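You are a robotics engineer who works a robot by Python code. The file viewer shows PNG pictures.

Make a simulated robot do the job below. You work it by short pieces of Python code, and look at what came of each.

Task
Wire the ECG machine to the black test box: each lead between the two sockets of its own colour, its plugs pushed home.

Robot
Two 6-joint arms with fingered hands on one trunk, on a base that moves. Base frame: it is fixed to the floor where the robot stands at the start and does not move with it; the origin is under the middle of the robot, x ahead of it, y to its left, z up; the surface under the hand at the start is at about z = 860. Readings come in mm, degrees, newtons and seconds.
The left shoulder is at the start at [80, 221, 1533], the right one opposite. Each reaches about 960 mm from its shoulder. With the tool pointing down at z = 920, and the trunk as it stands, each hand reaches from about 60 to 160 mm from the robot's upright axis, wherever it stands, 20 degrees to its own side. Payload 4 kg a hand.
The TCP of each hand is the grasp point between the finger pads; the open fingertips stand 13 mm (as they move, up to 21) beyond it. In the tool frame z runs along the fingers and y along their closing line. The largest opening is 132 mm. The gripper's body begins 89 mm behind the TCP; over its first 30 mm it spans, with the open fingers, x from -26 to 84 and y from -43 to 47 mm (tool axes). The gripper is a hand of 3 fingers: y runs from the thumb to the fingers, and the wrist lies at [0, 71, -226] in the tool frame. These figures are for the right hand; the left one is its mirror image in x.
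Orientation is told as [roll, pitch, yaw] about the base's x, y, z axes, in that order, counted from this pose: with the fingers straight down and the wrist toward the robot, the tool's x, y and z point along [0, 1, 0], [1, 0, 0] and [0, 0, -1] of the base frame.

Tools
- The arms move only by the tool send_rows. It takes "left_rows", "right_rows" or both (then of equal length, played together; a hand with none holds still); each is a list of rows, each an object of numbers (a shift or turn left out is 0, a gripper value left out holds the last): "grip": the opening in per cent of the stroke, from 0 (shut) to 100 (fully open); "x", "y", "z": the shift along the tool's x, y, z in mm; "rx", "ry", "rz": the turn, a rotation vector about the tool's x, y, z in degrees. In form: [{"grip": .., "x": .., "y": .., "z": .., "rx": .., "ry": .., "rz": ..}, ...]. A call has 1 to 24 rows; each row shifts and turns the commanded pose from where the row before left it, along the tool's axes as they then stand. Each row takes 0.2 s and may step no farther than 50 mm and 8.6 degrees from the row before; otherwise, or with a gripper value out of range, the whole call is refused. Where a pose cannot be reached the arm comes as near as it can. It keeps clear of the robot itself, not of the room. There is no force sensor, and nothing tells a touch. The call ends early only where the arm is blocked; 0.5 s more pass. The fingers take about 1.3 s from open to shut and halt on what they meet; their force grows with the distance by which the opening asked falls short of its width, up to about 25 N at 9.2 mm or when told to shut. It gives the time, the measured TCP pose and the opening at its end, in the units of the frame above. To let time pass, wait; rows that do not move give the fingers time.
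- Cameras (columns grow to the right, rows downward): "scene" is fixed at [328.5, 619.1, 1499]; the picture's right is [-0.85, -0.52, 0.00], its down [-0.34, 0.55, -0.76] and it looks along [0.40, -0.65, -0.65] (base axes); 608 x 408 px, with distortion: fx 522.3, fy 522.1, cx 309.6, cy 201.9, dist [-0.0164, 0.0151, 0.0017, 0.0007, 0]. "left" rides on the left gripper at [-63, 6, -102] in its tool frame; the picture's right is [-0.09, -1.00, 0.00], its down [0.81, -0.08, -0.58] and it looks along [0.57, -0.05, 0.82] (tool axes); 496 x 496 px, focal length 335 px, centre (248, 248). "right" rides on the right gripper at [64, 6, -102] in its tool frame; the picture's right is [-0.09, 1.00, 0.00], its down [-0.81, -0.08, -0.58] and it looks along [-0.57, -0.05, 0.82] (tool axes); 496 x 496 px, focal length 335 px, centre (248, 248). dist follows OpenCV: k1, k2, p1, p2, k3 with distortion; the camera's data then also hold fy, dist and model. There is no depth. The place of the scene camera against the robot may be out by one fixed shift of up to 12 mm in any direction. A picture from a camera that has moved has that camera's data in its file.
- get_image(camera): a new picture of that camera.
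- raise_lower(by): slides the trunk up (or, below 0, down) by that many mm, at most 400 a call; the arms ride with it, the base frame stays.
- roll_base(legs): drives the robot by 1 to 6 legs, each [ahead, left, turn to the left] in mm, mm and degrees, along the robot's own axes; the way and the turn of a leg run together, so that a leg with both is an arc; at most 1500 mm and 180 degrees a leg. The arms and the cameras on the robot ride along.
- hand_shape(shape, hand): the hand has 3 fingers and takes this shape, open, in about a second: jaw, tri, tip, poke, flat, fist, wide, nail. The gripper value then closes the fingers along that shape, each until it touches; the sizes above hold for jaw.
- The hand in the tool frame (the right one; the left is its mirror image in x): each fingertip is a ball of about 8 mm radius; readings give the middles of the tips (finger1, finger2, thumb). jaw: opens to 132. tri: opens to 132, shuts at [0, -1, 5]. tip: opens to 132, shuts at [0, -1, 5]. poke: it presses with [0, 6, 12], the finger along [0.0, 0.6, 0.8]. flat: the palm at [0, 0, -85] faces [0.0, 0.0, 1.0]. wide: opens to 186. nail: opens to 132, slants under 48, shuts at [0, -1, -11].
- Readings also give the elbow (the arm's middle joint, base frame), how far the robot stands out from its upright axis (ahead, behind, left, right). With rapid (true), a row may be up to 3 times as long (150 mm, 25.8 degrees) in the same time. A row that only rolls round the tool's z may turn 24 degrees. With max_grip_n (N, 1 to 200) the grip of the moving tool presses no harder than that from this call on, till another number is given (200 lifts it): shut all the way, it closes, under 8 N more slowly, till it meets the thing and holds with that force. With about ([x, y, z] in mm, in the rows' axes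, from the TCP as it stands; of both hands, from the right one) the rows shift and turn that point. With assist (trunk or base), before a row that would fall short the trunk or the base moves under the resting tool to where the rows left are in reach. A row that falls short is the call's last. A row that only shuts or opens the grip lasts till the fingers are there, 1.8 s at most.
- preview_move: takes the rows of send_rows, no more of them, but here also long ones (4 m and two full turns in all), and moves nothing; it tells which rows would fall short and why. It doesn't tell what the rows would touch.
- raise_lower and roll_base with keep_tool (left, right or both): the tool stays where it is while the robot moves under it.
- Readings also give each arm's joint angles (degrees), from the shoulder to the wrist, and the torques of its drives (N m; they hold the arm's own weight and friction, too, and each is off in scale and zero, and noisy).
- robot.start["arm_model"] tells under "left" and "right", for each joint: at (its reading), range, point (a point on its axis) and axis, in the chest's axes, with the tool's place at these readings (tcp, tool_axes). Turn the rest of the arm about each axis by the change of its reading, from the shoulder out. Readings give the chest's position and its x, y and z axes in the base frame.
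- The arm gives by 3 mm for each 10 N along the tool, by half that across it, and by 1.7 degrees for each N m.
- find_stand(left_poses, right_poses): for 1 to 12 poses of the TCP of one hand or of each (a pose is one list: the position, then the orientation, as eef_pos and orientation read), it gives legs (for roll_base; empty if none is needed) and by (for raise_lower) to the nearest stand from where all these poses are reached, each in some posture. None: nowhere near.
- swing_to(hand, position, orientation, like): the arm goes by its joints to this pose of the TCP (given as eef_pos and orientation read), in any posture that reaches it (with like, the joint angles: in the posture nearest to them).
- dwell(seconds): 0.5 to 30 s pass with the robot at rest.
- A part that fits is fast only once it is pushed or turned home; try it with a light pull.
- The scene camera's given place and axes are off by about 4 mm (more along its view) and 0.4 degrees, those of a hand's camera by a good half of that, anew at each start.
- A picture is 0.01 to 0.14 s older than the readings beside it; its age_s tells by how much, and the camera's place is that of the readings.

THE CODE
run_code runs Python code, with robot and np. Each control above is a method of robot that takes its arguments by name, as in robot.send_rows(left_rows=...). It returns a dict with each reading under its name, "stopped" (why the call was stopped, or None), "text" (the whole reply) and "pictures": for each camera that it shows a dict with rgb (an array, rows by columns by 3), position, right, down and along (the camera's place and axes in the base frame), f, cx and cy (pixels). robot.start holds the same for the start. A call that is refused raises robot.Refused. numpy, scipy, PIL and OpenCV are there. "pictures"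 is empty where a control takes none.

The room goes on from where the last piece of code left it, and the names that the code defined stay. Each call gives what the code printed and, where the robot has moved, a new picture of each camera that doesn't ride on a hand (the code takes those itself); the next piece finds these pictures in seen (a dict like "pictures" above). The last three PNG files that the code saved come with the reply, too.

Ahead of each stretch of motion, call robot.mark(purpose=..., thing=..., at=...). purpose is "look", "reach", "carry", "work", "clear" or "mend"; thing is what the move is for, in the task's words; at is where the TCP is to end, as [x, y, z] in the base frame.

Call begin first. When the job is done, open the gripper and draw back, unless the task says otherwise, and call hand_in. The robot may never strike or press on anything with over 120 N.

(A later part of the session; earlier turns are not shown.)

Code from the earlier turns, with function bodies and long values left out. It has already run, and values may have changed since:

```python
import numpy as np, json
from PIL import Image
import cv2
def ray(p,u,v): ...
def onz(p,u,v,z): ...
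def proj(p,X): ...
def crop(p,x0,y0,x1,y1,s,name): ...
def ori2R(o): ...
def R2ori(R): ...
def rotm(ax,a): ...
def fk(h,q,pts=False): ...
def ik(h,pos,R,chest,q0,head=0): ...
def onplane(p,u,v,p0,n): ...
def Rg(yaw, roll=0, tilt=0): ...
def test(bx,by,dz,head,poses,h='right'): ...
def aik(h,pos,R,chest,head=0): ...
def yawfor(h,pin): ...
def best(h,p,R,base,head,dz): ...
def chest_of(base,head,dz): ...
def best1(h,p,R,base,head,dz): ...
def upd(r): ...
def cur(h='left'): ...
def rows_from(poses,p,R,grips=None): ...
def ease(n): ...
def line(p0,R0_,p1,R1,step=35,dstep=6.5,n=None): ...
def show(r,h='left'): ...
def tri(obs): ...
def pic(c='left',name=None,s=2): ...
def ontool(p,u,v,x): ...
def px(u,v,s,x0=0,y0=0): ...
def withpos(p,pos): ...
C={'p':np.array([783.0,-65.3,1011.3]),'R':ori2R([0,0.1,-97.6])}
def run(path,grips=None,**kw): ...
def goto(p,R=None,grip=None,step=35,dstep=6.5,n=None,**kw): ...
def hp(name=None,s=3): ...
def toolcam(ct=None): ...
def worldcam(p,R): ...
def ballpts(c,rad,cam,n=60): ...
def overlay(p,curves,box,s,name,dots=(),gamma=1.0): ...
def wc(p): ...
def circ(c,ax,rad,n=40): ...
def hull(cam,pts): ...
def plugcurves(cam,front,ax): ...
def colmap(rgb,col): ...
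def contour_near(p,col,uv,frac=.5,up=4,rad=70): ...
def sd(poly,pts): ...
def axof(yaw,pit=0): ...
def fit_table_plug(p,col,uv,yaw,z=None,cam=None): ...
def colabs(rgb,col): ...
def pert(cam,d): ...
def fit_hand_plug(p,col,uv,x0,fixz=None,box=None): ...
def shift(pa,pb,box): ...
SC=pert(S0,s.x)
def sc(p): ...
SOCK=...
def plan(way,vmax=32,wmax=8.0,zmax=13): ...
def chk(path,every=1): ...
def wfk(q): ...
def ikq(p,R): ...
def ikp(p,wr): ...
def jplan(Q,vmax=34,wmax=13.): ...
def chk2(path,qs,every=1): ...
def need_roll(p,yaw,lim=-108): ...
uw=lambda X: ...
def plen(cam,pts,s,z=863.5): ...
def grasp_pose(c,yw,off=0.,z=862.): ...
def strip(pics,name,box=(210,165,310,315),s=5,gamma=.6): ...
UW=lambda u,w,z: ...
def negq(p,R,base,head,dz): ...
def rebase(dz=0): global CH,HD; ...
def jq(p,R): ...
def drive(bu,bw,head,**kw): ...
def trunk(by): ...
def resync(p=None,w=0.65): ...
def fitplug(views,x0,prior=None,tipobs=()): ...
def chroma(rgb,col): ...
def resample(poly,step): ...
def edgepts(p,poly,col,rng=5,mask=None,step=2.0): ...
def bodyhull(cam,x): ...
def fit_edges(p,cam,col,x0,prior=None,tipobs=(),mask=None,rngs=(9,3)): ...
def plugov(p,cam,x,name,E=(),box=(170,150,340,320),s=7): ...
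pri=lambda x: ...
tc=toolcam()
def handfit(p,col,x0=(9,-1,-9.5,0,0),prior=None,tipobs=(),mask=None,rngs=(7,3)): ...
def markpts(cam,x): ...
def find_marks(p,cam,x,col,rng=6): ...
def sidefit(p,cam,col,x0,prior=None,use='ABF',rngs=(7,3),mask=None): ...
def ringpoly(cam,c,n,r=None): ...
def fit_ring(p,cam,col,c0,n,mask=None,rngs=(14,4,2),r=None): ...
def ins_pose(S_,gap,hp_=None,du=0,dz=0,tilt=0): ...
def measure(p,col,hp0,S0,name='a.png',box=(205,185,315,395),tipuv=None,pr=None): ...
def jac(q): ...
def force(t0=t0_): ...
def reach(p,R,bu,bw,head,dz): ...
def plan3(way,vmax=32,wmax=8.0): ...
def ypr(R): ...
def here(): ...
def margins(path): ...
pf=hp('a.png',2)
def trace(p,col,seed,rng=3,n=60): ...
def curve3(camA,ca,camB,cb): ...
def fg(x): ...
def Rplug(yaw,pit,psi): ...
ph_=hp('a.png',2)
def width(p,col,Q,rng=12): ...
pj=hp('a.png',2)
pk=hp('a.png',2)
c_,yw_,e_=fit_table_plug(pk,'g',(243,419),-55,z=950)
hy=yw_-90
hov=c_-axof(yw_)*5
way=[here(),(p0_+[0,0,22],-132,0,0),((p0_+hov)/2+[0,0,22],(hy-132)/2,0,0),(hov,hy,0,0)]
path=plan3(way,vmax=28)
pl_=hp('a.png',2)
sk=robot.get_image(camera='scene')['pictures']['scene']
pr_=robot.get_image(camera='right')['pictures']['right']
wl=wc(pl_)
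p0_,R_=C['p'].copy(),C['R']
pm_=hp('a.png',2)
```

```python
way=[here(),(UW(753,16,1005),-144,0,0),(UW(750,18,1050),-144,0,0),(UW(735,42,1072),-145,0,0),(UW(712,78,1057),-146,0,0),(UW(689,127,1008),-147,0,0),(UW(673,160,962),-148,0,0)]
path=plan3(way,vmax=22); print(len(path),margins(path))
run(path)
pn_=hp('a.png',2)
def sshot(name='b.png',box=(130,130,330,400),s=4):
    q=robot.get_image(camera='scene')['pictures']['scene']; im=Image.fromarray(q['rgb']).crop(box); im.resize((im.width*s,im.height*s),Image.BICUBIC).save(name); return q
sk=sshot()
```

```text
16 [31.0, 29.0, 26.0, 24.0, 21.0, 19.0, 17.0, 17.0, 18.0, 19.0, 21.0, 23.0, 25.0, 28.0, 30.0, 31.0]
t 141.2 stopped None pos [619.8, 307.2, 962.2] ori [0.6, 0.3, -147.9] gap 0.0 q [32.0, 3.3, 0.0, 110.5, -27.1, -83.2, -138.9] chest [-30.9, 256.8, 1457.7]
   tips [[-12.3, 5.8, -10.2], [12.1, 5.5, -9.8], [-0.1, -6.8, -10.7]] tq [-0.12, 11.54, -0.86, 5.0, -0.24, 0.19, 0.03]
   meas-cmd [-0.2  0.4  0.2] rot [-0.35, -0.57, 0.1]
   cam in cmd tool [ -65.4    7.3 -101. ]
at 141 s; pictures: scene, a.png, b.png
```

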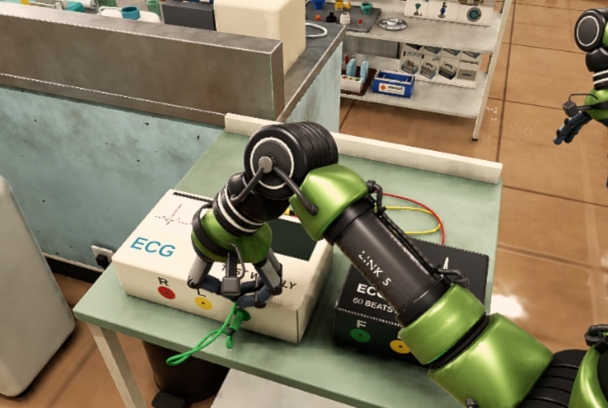

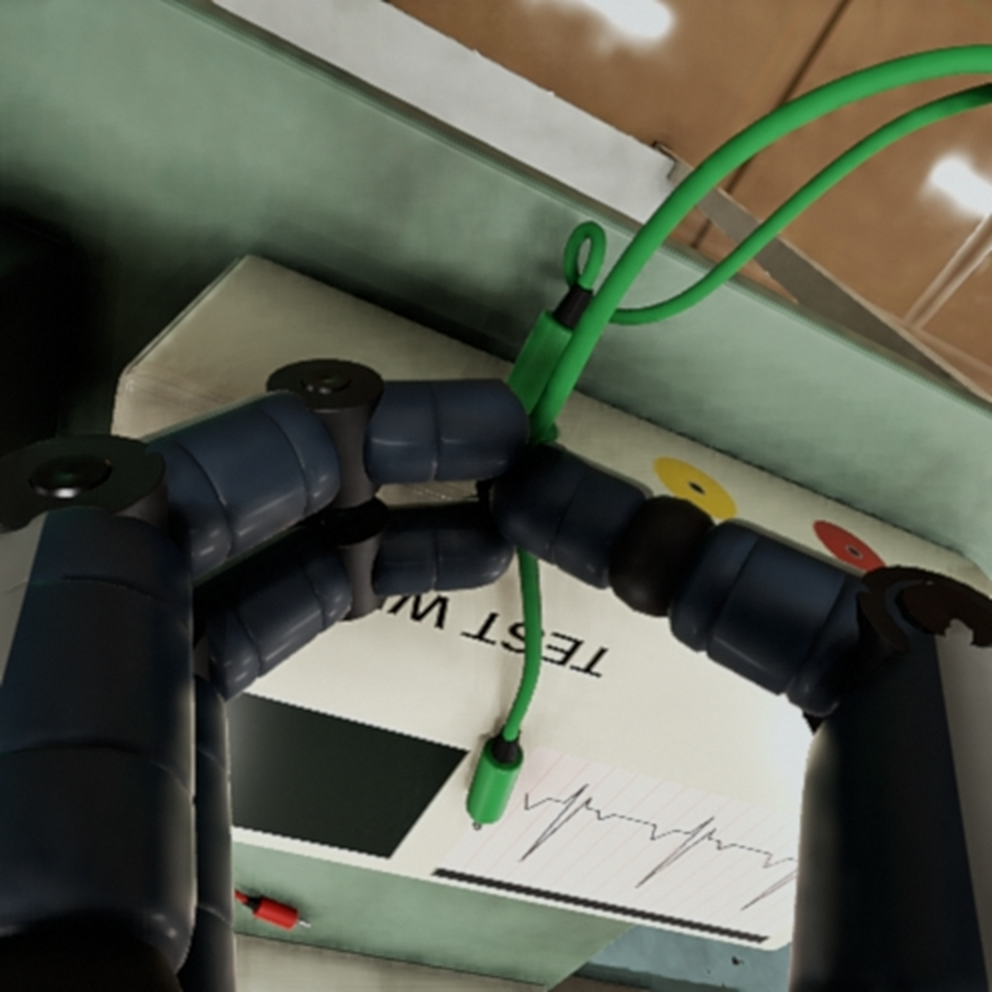

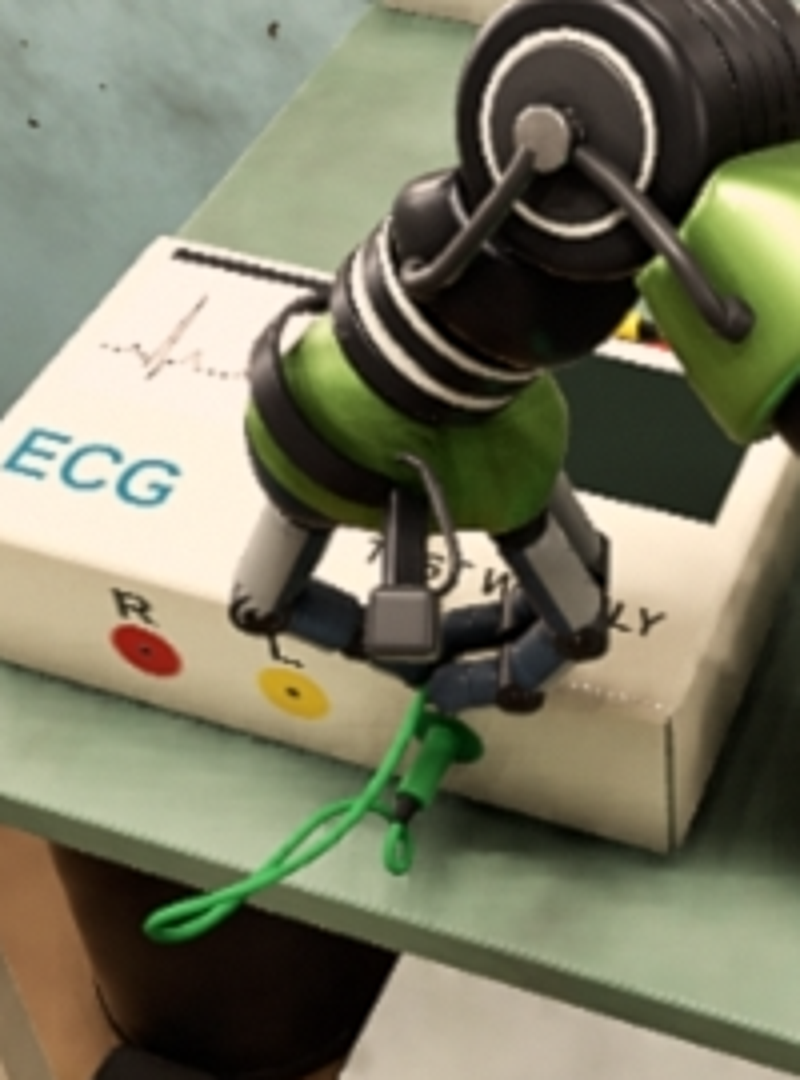

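```python
robot.mark(purpose='clear',thing='green cable',at=[float(v) for v in C['p']])
p0_,R_=C['p'].copy(),C['R']
run([(p0_,R_),(p0_+[0,0,1],R_),(p0_+[0,0,2],R_)],[36,36,36])
po_=hp('a.png',2); sk=sshot()
```

```text
t 143.0 stopped None pos [620.1, 306.7, 964.1] ori [0.6, 0.3, -147.8] gap 48.0 q [32.0, 3.4, 0.0, 110.9, -27.2, -83.6, -139.1] chest [-30.8, 256.8, 1457.7]
   tips [[-11.5, 32.8, -11.2], [12.0, 33.0, -10.9], [-0.8, -33.7, -11.5]] tq [0.42, 12.84, -1.09, 5.22, -0.03, -0.01, -0.11]
   meas-cmd [ 0.1 -0.1  0.1] rot [-0.35, -0.57, 0.2]
   cam in cmd tool [ -65.1    7.6 -100.8]
at 143 s; pictures: scene, a.png, b.png
```

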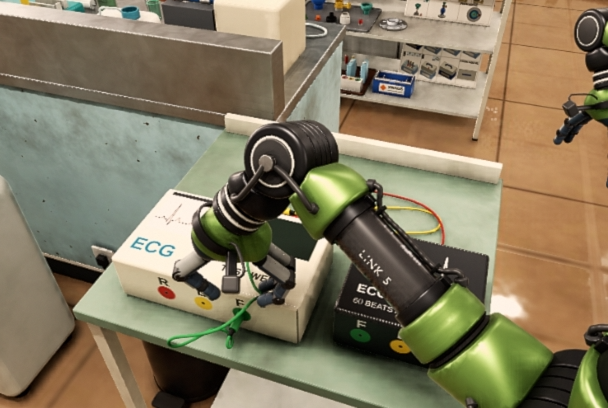

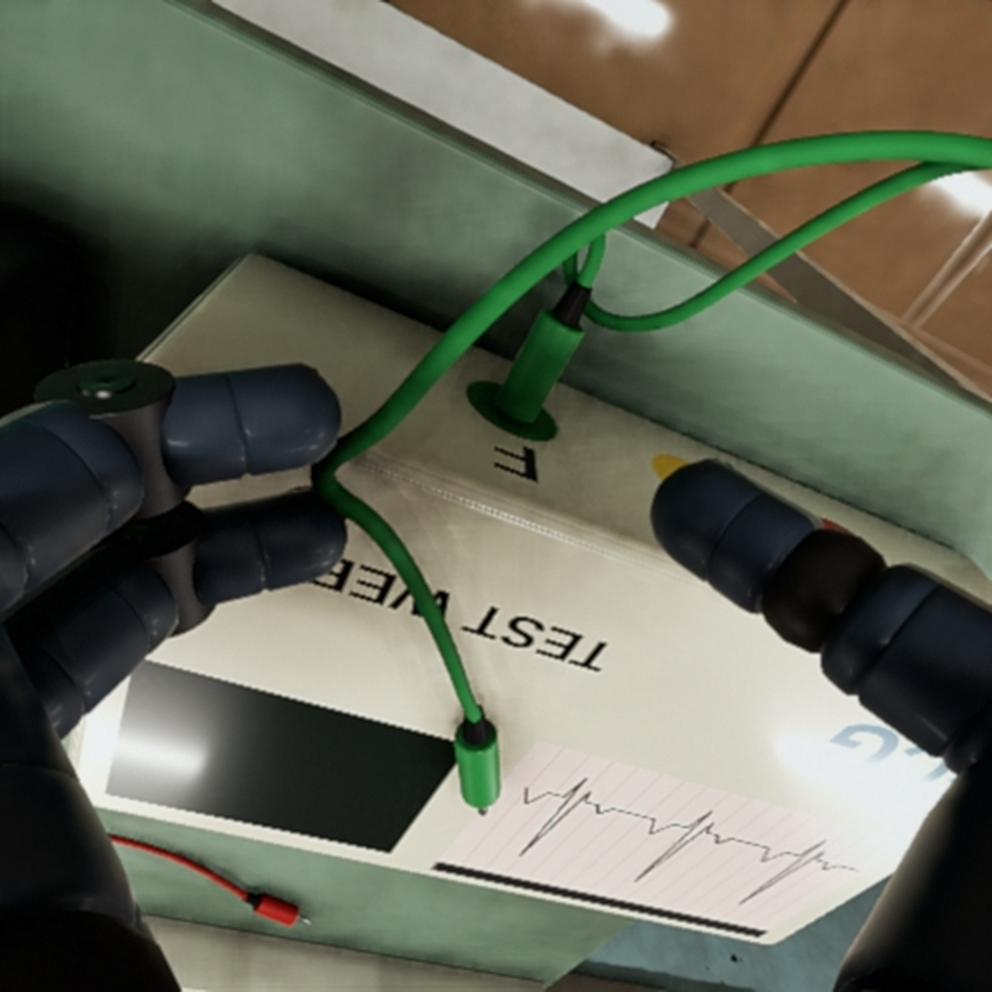

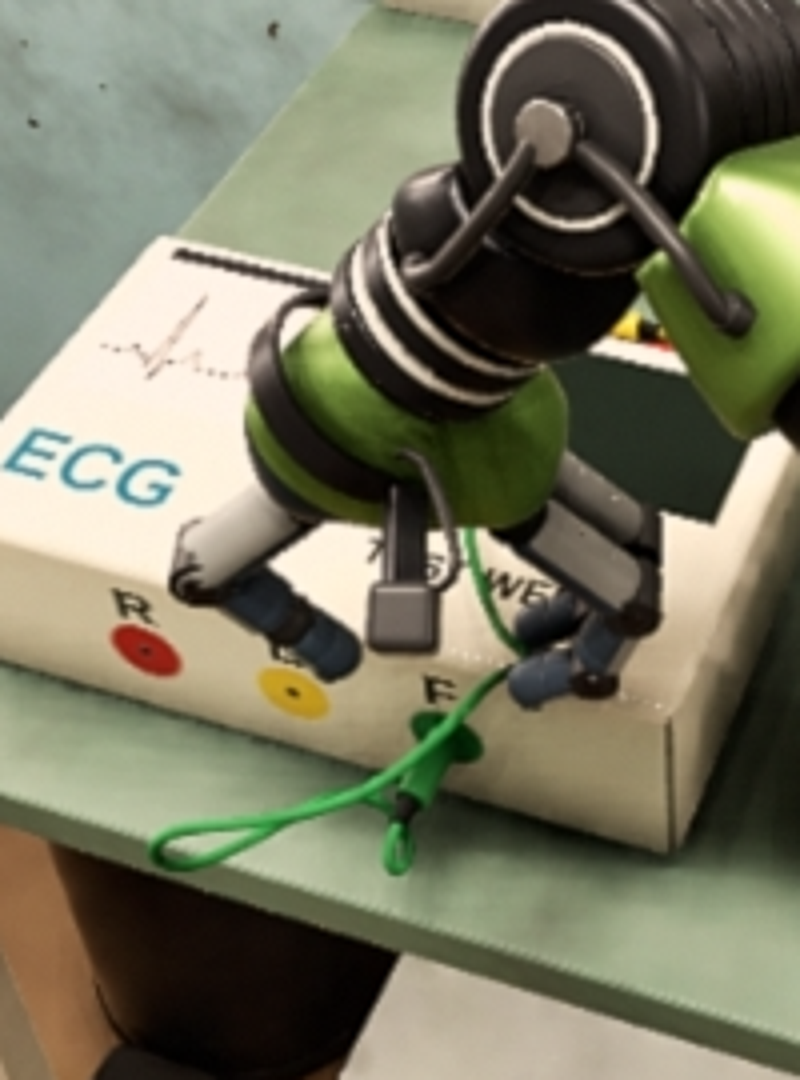

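```python
p0_,R_=C['p'].copy(),C['R']
run([(p0_+[0,0,2],R_),(p0_+[0,0,5],R_),(p0_+[0,0,6],R_),(p0_+[0,0,6],R_)],[80,80,80,80])
pp_=hp('a.png',2); sk=sshot()
```

```text
t 144.7 stopped None pos [620.7, 305.8, 970.6] ori [0.6, 0.3, -147.8] gap 106.7 q [32.0, 3.6, 0.0, 111.6, -27.1, -84.5, -139.5] chest [-30.8, 256.7, 1457.7]
   tips [[-12.2, 60.8, 5.9], [12.5, 60.6, 5.7], [0.2, -62.7, 4.5]] tq [0.58, 13.17, 0.29, 4.22, -0.28, 0.16, -0.17]
   meas-cmd [ 0.7 -1.   0.6] rot [-0.35, -0.57, 0.2]
   cam in cmd tool [ -66.2    7.1 -100.6]
at 145 s; pictures: scene, a.png, b.png
```

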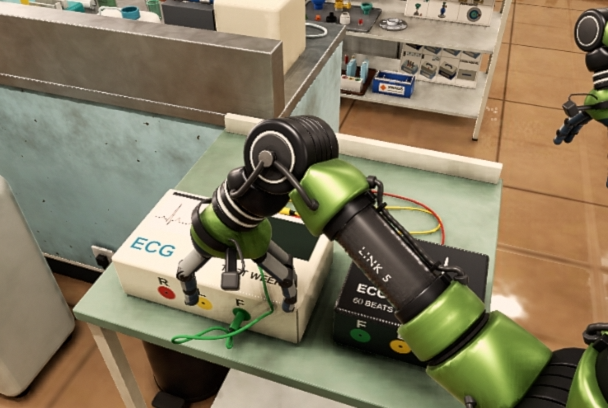

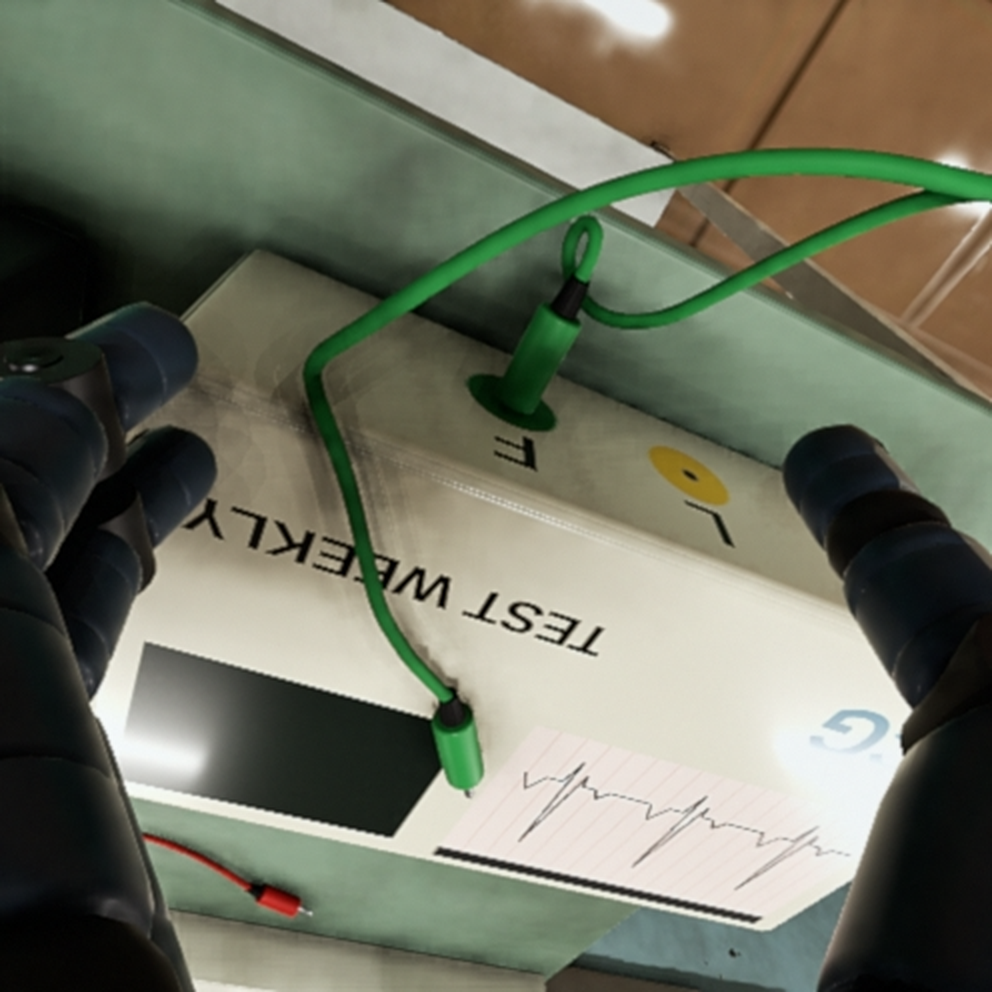

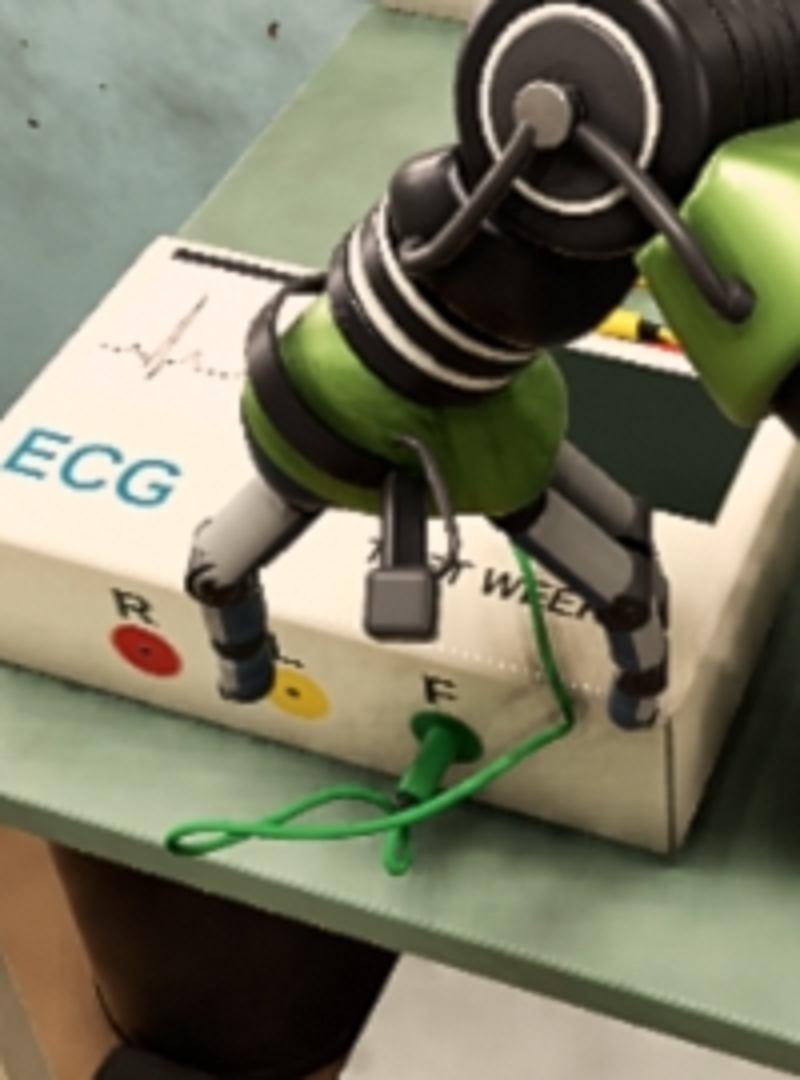

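```python
wp_=wc(pp_)
def tablefit(p,col,uv,yaw,z,name='a.png',s=10,hw=45):
    cam=wc(p); c0=onz(cam,*uv,z)
    x,e,E=fit_edges(p,cam,col,[*c0,yaw,0],prior=lambda x:np.array([(x[2]-z)*3,x[4]/1.]),rngs=(9,4,3))
    print('plug',uw(x[:3]),x,round(e,2),len(E))
    if name: plugov(p,cam,x,name,E,box=(int(uv[0]-hw),int(uv[1]-hw),int(uv[0]+hw),int(uv[1]+hw)),s=s)
    return x
xg=tablefit(pp_,'g',(229,377),-40,949,'b.png')
c_,yw_=xg[:3],xg[3]; hy=yw_-90
hov=c_-axof(yw_)*3; hov[2]=962
p0_=C['p'].copy()
way=[here(),(p0_*.6+hov*.4+[0,0,10],-148*.6+hy*.4,0,0),(hov,hy,0,0)]
path=plan3(way,vmax=24); print(len(path),margins(path))
```

```text
plug (708.8, 50.5) [679.5 208.  949.  -46.2  -0.3] 0.39 54
7 [29.0, 27.0, 26.0, 25.0, 24.0, 24.0, 24.0]
at 145 s; pictures: b.png
```

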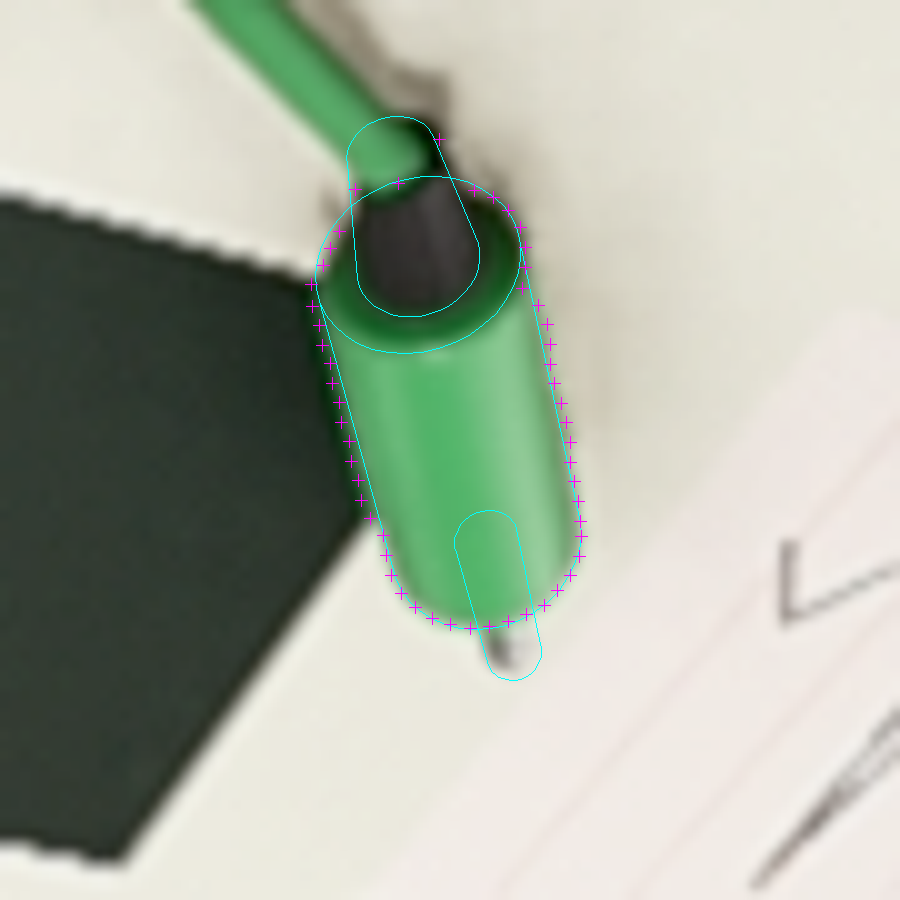

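```python
robot.mark(purpose='reach',thing='second green plug',at=[float(v) for v in (*hov[:2],938)])
way=[here(),(p0_*.85+hov*.15+[0,0,12],-148*.85+hy*.15,0,0),(p0_*.35+hov*.65+[0,0,14],-148*.35+hy*.65,0,0),(hov-[0,0,4],hy,0,0)]
path=plan3(way,vmax=24)
run(path,[80,60]+[16]*(len(path)-2))
pq_=hp('a.png',2)
uv=proj(wc(pq_),c_)[0]
xg=tablefit(pq_,'g',uv,yw_,949,'b.png',s=7,hw=70)
```

```text
t 146.5 stopped None pos [676.5, 210.6, 959.3] ori [0.3, 0.2, -136.1] gap 23.4 q [21.1, 17.5, 0.0, 91.5, -36.6, -90.7, -118.6] chest [-30.8, 256.2, 1456.8]
   tips [[-11.8, 19.9, -11.1], [12.6, 19.9, -10.6], [-0.1, -20.0, -11.2]] tq [-0.57, 18.19, -0.04, 4.76, -0.28, 0.04, -0.13]
   meas-cmd [-0.9  0.4  1.3] rot [-0.08, -0.35, 0.11]
   cam in cmd tool [ -65.1    7.9 -102.9]
plug (710.8, 52.4) [680.9 210.4 949.1 -46.5  -2.5] 0.2 71
at 147 s; pictures: scene, a.png, b.png
```

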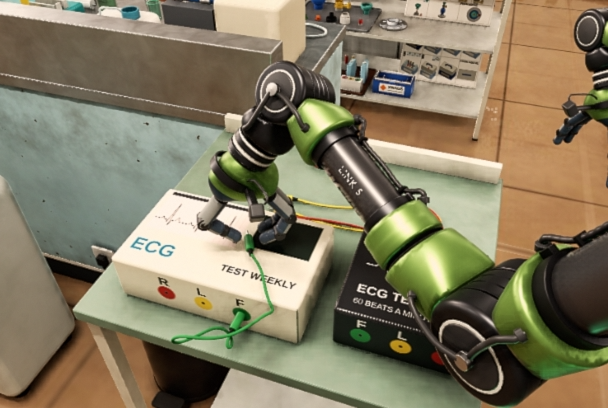

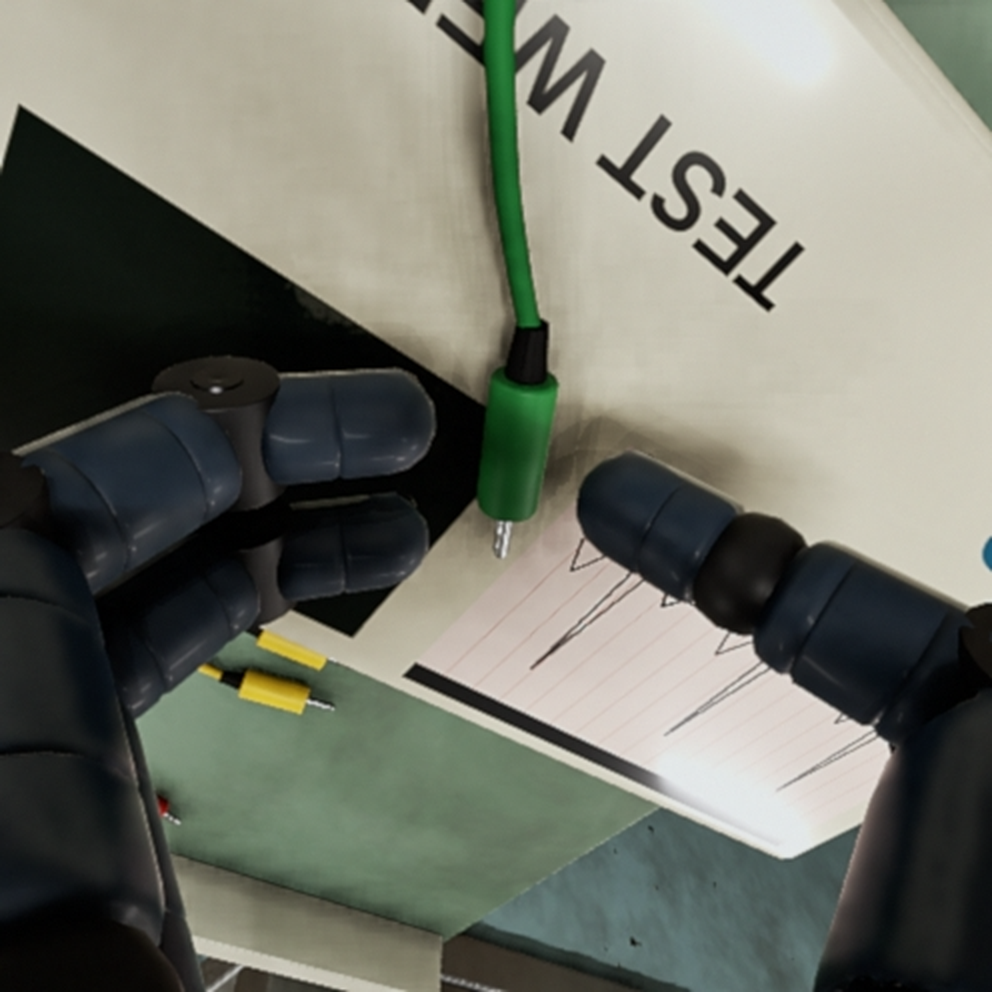

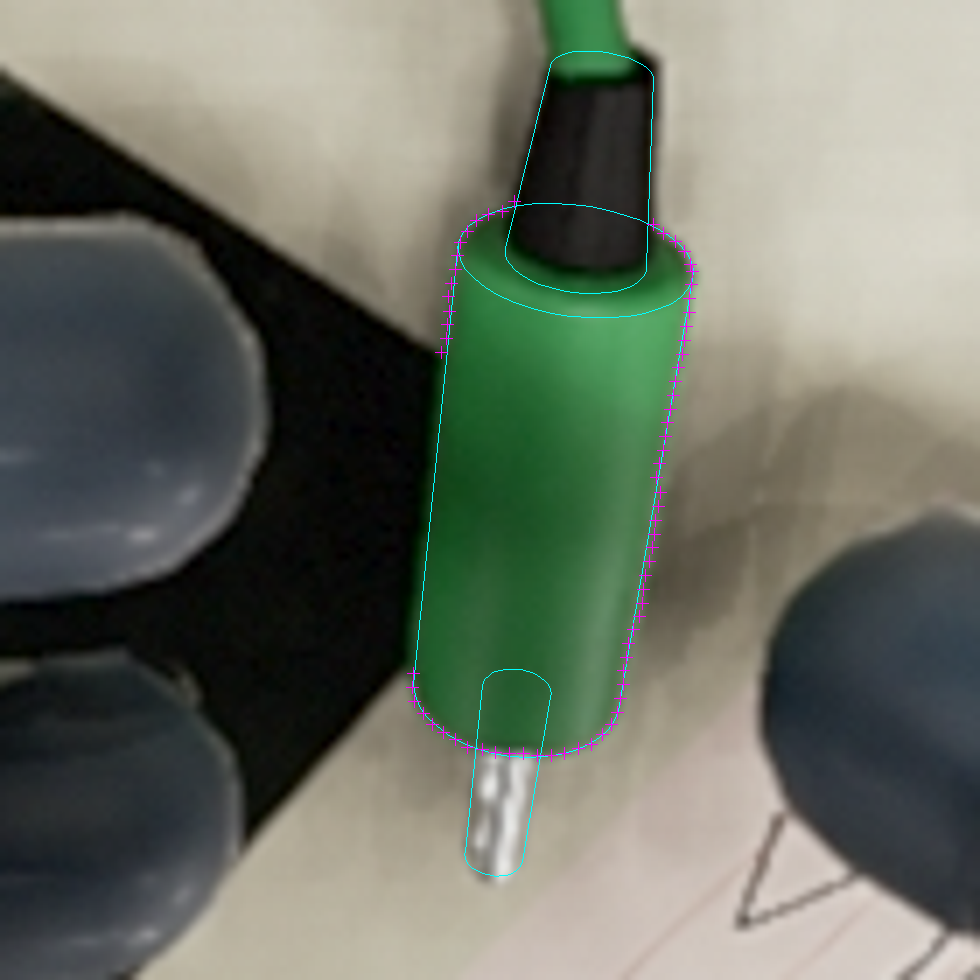

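```python
wq=wc(pq_)
def corner(p,uv):
    g=cv2.cvtColor(p['rgb'],cv2.COLOR_RGB2GRAY); c=np.array([[uv]],np.float32)
    return cv2.cornerSubPix(g,c,(4,4),(-1,-1),(3,30,.01))[0,0]
for nm_,ob in dict(scr1=[(pp_,(72.5,321)),(pq_,(9.5,52)),(pj,(131,-5))][:2],scr3=[(pp_,(197,418)),(pq_,(176.5,318)),(pj,(141,152)),(ph_,(60,106))],scr2=[(pj,(202.5,69)),(pl_,(157.5,89)),(pm_,(183,92)),(pk,(200,348))]).items():
    X,e=tri([(wc(p),*corner(p,uv)) for p,uv in ob]); print(nm_,uw(X),round(X[2],1),e)
print({k:(uw(v),round(v[2],1)) for k,v in SOCK.items()})
S_=UW(517.5,118.4,897)
for gap in (30,10,-14):
    p,R=ins_pose(S_,gap,np.array([7,-2.5,-8.5,-5,0])); print(gap,uw(p),p[2],jq(p,R))
```

```text
scr1 (616.7, 53.3) 944.4 [1.3, 1.3]
scr3 (710.9, -15.9) 945.6 [1.1, 1.8, 0.4, 0.6]
scr2 (711.6, 54.3) 944.2 [0.7, 0.1, 0.8, 0.2]
{'eR': ((806.1, 140.0), np.float64(900.0)), 'eL': ((745.9, 140.0), np.float64(900.0)), 'eF': ((685.7, 140.0), np.float64(900.0)), 'tF': ((517.5, 118.4), np.float64(897.0)), 'tL': ((461.9, 118.5), np.float64(897.0)), 'tR': ((406.2, 118.5), np.float64(897.0))}
30 (515.6, 183.6) 888.5 (array([  25.8,  -23.4,    0. ,  122.8,  -19.4,  -63.9, -149.4]), np.float64(22.55009845790721))
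10 (515.6, 163.6) 888.5 (array([  21.9,  -21.6,    0. ,  121.6,  -21.7,  -65.8, -145.6]), np.float64(25.42723977808882))
-14 (515.6, 139.6) 888.5 (array([  17.6,  -19.2,    0. ,  119.8,  -24.1,  -68.1, -141.6]), np.float64(27.17519952181324))
at 147 s; pictures: none, as the robot has not moved
```

```python
def ontoolplane(cam,uv,Cp,CR,x=0.):
    o,r=ray(cam,*uv); o=CR.T@(o-Cp); r=CR.T@r; return o+r*(x-o[0])/r[0]
Cp,CR=pj['C']
for nm_,z_,x_ in [('thumb knuckle c',(148,252),-12),('thumb knuckle out',(116,240),0),('thumb joint',(250,278),0),('thumb tip',(305,297),0),('f joint',(410,298),-22),('f knuckle',(470,217),-24),('f knuckle out',(494,215),-12)]:
    print(nm_,ontoolplane(SC,(130+z_[0]/4-.4,90+z_[1]/4-.4),Cp,CR,x_))
# from the hand camera (plug held)
for nm_,uv,x_ in [('thumb joint',(356,284),0),('thumb knuckle cap',(492,313),-12),('f joint cap',(147,191),-22),('f knuckle cap',(15,241),-25)]:
    o,r=ray(tc,*uv); print('hand',nm_,o+r*(x_-o[0])/r[0])
wn=wc(pn_); print('ECG corner top',uw(onz(wn,60,187,944)),'bottom',uw(onz(wn,124,127.5,861.5)))
Image.fromarray((255*(pf['rgb']/255.)**.5).astype(np.uint8)).crop((0,130,200,300)).resize((1000,850),Image.BICUBIC).save('a.png')
```

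```text
thumb knuckle c [-12.  -51.4 -49.6]
thumb knuckle out [  0.  -60.3 -48.2]
thumb joint [  0.  -21.4 -23.9]
thumb tip [  0.   -4.8 -12. ]
f joint [-22.   27.1 -19.6]
f knuckle [-24.   49.2 -48.2]
f knuckle out [-12.   59.3 -38.8]
hand thumb joint [  0.  -30.9 -25.9]
hand thumb knuckle cap [-12.  -53.3 -47. ]
hand f joint cap [-22.   29.6 -20.5]
hand f knuckle cap [-25.   45.7 -50.4]
ECG corner top (603.0, 137.0) bottom (602.9, 136.3)
at 147 s; pictures: a.png
```

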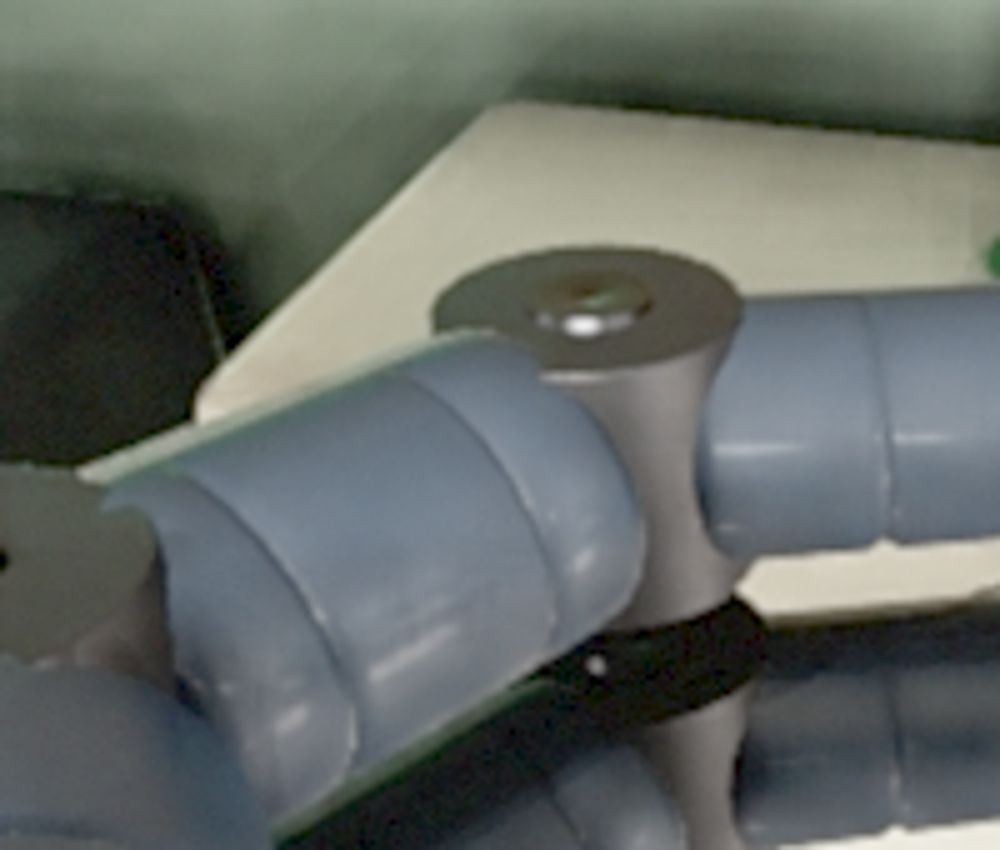

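```python
xg=tablefit(pq_,'g',uv,yw_,950.3,None)
def pick_pose(xg,off,z,dyaw=0.):
    R=Rg(xg[3]-90+dyaw); p=xg[:3]-R@np.array([off,-1.0,0]); p[2]=z; return p,R
gp,gR=pick_pose(xg,6.5,938,3.)
print(gp,C['p'])
run([(np.r_[gp[:2],950],gR),(np.r_[gp[:2],942],gR),(gp,gR)],[16,16,16])
run([(gp,gR)],[0],max_grip_n=5)
pr1=hp('a.png',2)
x_,res,E,mk=sidefit(pr1,tc,'g',[6.5,-2,-9,-4,0],use='AF',prior=lambda x:np.array([(x[2]+9)/3,x[4]/3]),rngs=(5,3,2)); print(x_,res)
plugov(pr1,tc,x_,'b.png',E,box=(205,165,315,335))
```

```text
Traceback (most recent call last):
  File "code65", line 33, in fit_edges
    E=edgepts(p,bodyhull(cam,x),col,rng,mask); x,e=fitplug([(cam,E,1)],x,prior,tipobs)
                                                   ~~~~~~~^^^^^^^^^^^^^^^^^^^^^^^^^^^^
  File "code62", line 14, in fitplug
    s=least_squares(f,x0,loss='cauchy',f_scale=.5,jac=lambda x:np.array([(f(x+e*.05)-f(x-e*.05))/.1 for e in np.eye(5)]).T,max_nfev=25)
  File "code62", line 10, in f
    for cam,c,wt in views: r.append(sd(hull(cam,np.vstack([circ(fr,ax,PL['r']),circ(fr-ax*PL['L'],ax,PL['r'])])).astype(float),c)*wt)
                                    ~~^^^^^^^^^^^^^^^^^^^^^^^^^^^^^^^^^^^^^^^^^^^^^^^^^^^^^^^^^^^^^^^^^^^^^^^^^^^^^^^^^^^^^^^^^^^
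  File "code22", line 38, in sd
    a=poly[:-1];b=poly[1:];d=b-a; t=np.clip(((pts[:,None]-a)*d).sum(-1)/((d*d).sum(-1)+1e-12),0,1)
                                              ~~~~~~~~~~~^~
ValueError: operands could not be broadcast together with shapes (0,1) (41,2)
at 147 s; pictures: none, as the robot has not moved
```

```python
xg=tablefit(pq_,'g',proj(wq,xg[:3])[0],yw_,950.3,None)
assert np.linalg.norm(xg[:2]-[680.9,210.4])<3
def pick_pose(xg,off,z,dyaw=0.):
    R=Rg(xg[3]-90+dyaw); p=xg[:3]-R@np.array([off,-1.0,0]); p[2]=z; return p,R
gp,gR=pick_pose(xg,6.5,938,3.)
print(gp,C['p'])
run([(np.r_[gp[:2],950],gR),(np.r_[gp[:2],942],gR),(gp,gR)],[16,16,16])
run([(gp,gR)],[0],max_grip_n=5)
pr1=hp('a.png',2)
x_,res,E,mk=sidefit(pr1,tc,'g',[6.5,-2,-9,-4,0],use='AF',prior=lambda x:np.array([(x[2]+9)/3,x[4]/3]),rngs=(5,3,2)); print(x_,res)
plugov(pr1,tc,x_,'b.png',E,box=(205,165,315,335))
```

```text
plug (710.3, 52.9) [680.4 210.8 950.3 -46.3  -4.9] 0.17 70
[675.  214.5 938. ] [677.4 210.2 958. ]
t 147.5 stopped None pos [676.4, 215.0, 943.5] ori [0.4, 0.6, -133.6] gap 21.3 q [21.5, 17.1, 0.0, 89.1, -37.4, -89.5, -115.2] chest [-32.6, 256.7, 1457.4]
   tips [[-12.5, 19.0, -11.3], [11.7, 19.2, -11.3], [0.3, -19.7, -13.0]] tq [-0.41, 14.66, -1.1, 3.65, 0.24, -0.19, -0.06]
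   meas-cmd [1.4 0.5 5.5] rot [0.16, -0.7, -0.34]
t 148.3 stopped None pos [675.6, 214.8, 943.6] ori [0.4, 0.6, -133.6] gap 6.6 q [21.5, 17.2, 0.0, 89.1, -37.4, -89.6, -115.2] chest [-32.4, 256.7, 1457.2]
   tips [[-12.5, 11.6, -9.8], [12.4, 11.9, -9.9], [0.8, -13.0, -12.4]] tq [-0.57, 13.21, -0.57, 3.01, 0.69, -0.41, -0.06]
   meas-cmd [0.6 0.3 5.6] rot [0.16, -0.7, -0.34]
   cam in cmd tool [ -64.2    6.  -106.6]
[ 6.2 -1.1 -7.2 -1.5 -1.8] [ 0. -0.]
at 148 s; pictures: scene, a.png, b.png
```

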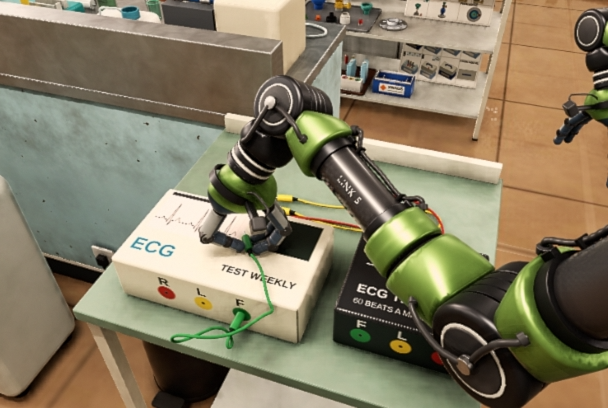

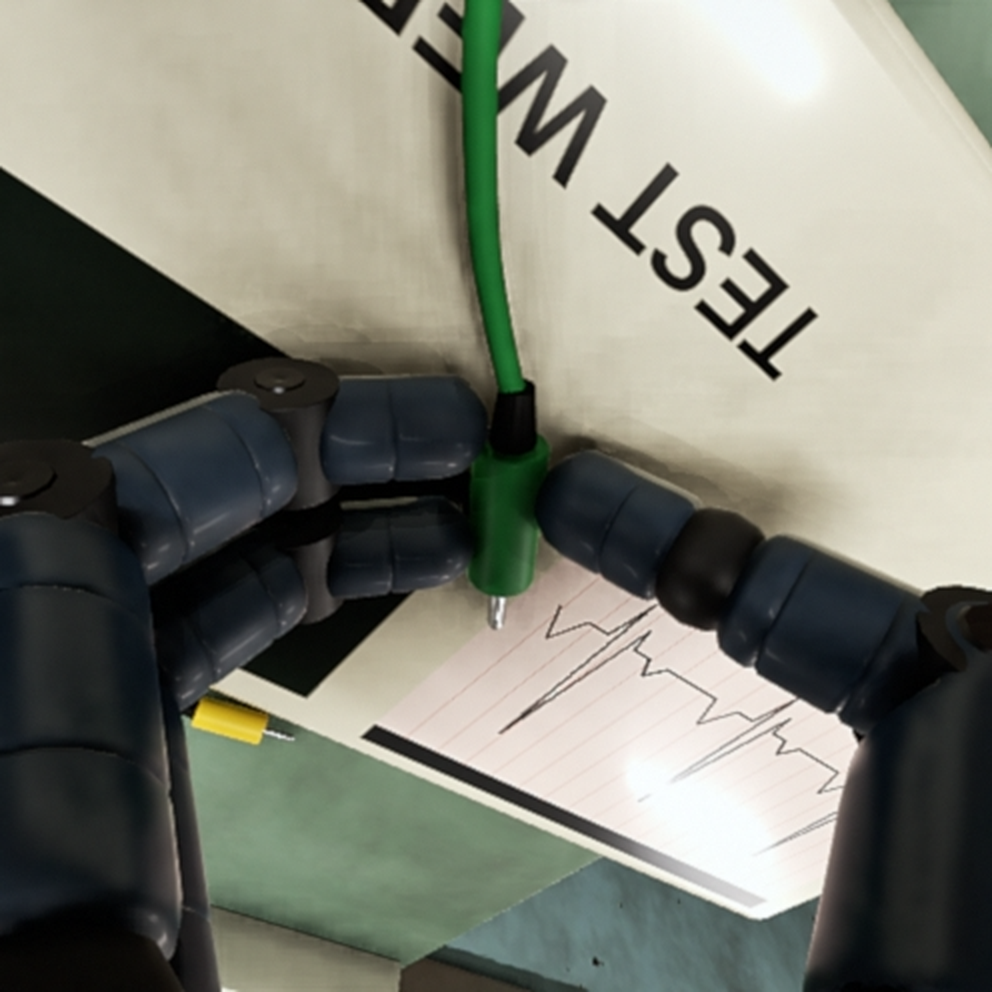

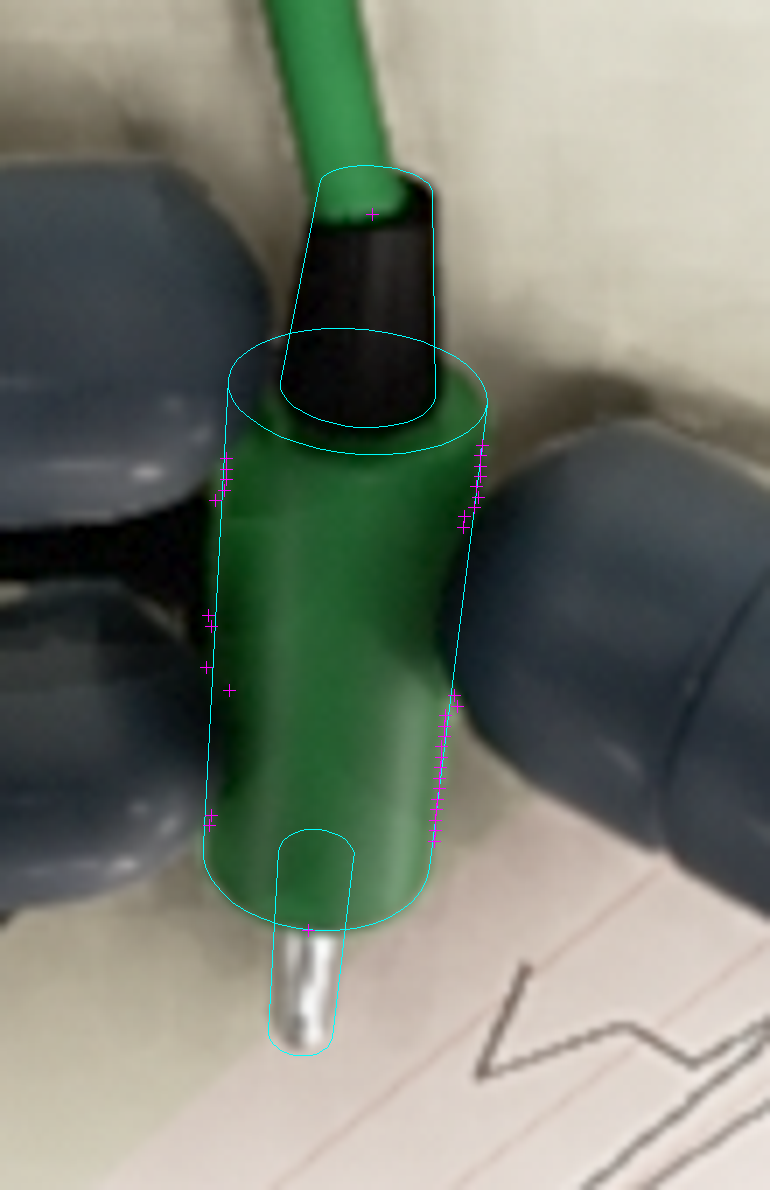

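```python
HP=x_.copy(); Sg=UW(517.5,118.4,897)
pin_,Rin=ins_pose(Sg,18,HP,tilt=-2); yin=ypr(Rin)[0]; print(uw(pin_),pin_[2],yin)
h0=here()
way=[(h0[0]+[0,0,22],h0[1],0,0),(UW(680,85,974),-142,0,0),(UW(590,160,972),-158,0,-1),(UW(528,182,940),yin+2,0,-2),(pin_,yin,0,-2)]
path=[(h0[0]+[0,0,7],C['R']),(h0[0]+[0,0,14],C['R']),(h0[0]+[0,0,22],C['R'])]+plan3(way,vmax=30); print(len(path),margins(path))
robot.mark(purpose='carry',thing='second green plug to the test box green socket',at=[float(v) for v in pin_])
run(path)
ps1=hp('b.png',2)
x1,S1,d1=measure(ps1,'g',HP,Sg,box=(205,175,315,405))
```

```text
(516.6, 170.9) 890.152516444798 -168.57717603028442
15 [25.0, 24.0, 23.0, 23.0, 24.0, 25.0, 27.0, 28.0, 26.0, 22.0, 19.0, 18.0, 21.0, 24.0, 26.0]
t 152.5 stopped None pos [466.5, 282.0, 890.7] ori [-1.9, 0.3, -168.3] gap 8.2 q [20.8, -21.9, 0.0, 121.7, -25.4, -68.0, -142.1] chest [-32.7, 256.9, 1457.2]
   tips [[-11.9, 10.9, -11.4], [12.4, 11.9, -9.9], [0.8, -13.0, -12.4]] tq [0.2, 2.59, -0.11, 5.76, -0.23, 0.06, -0.13]
   meas-cmd [ 1.3 -0.3  0.5] rot [-0.04, -0.31, 0.28]
   cam in cmd tool [ -62.6    6.3 -100.4]
plug [ 5.5 -1.1 -8.4 -3.7 -0.6] [ 0. -0.] ring [ 44.7  -4.7 -14.7] 0.14 40 world (520.1, 125.5) 903.2 
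 hole-tip: dU 1.6 dW -11.5 dz 5.6
at 152 s; pictures: scene, b.png, a.png
```

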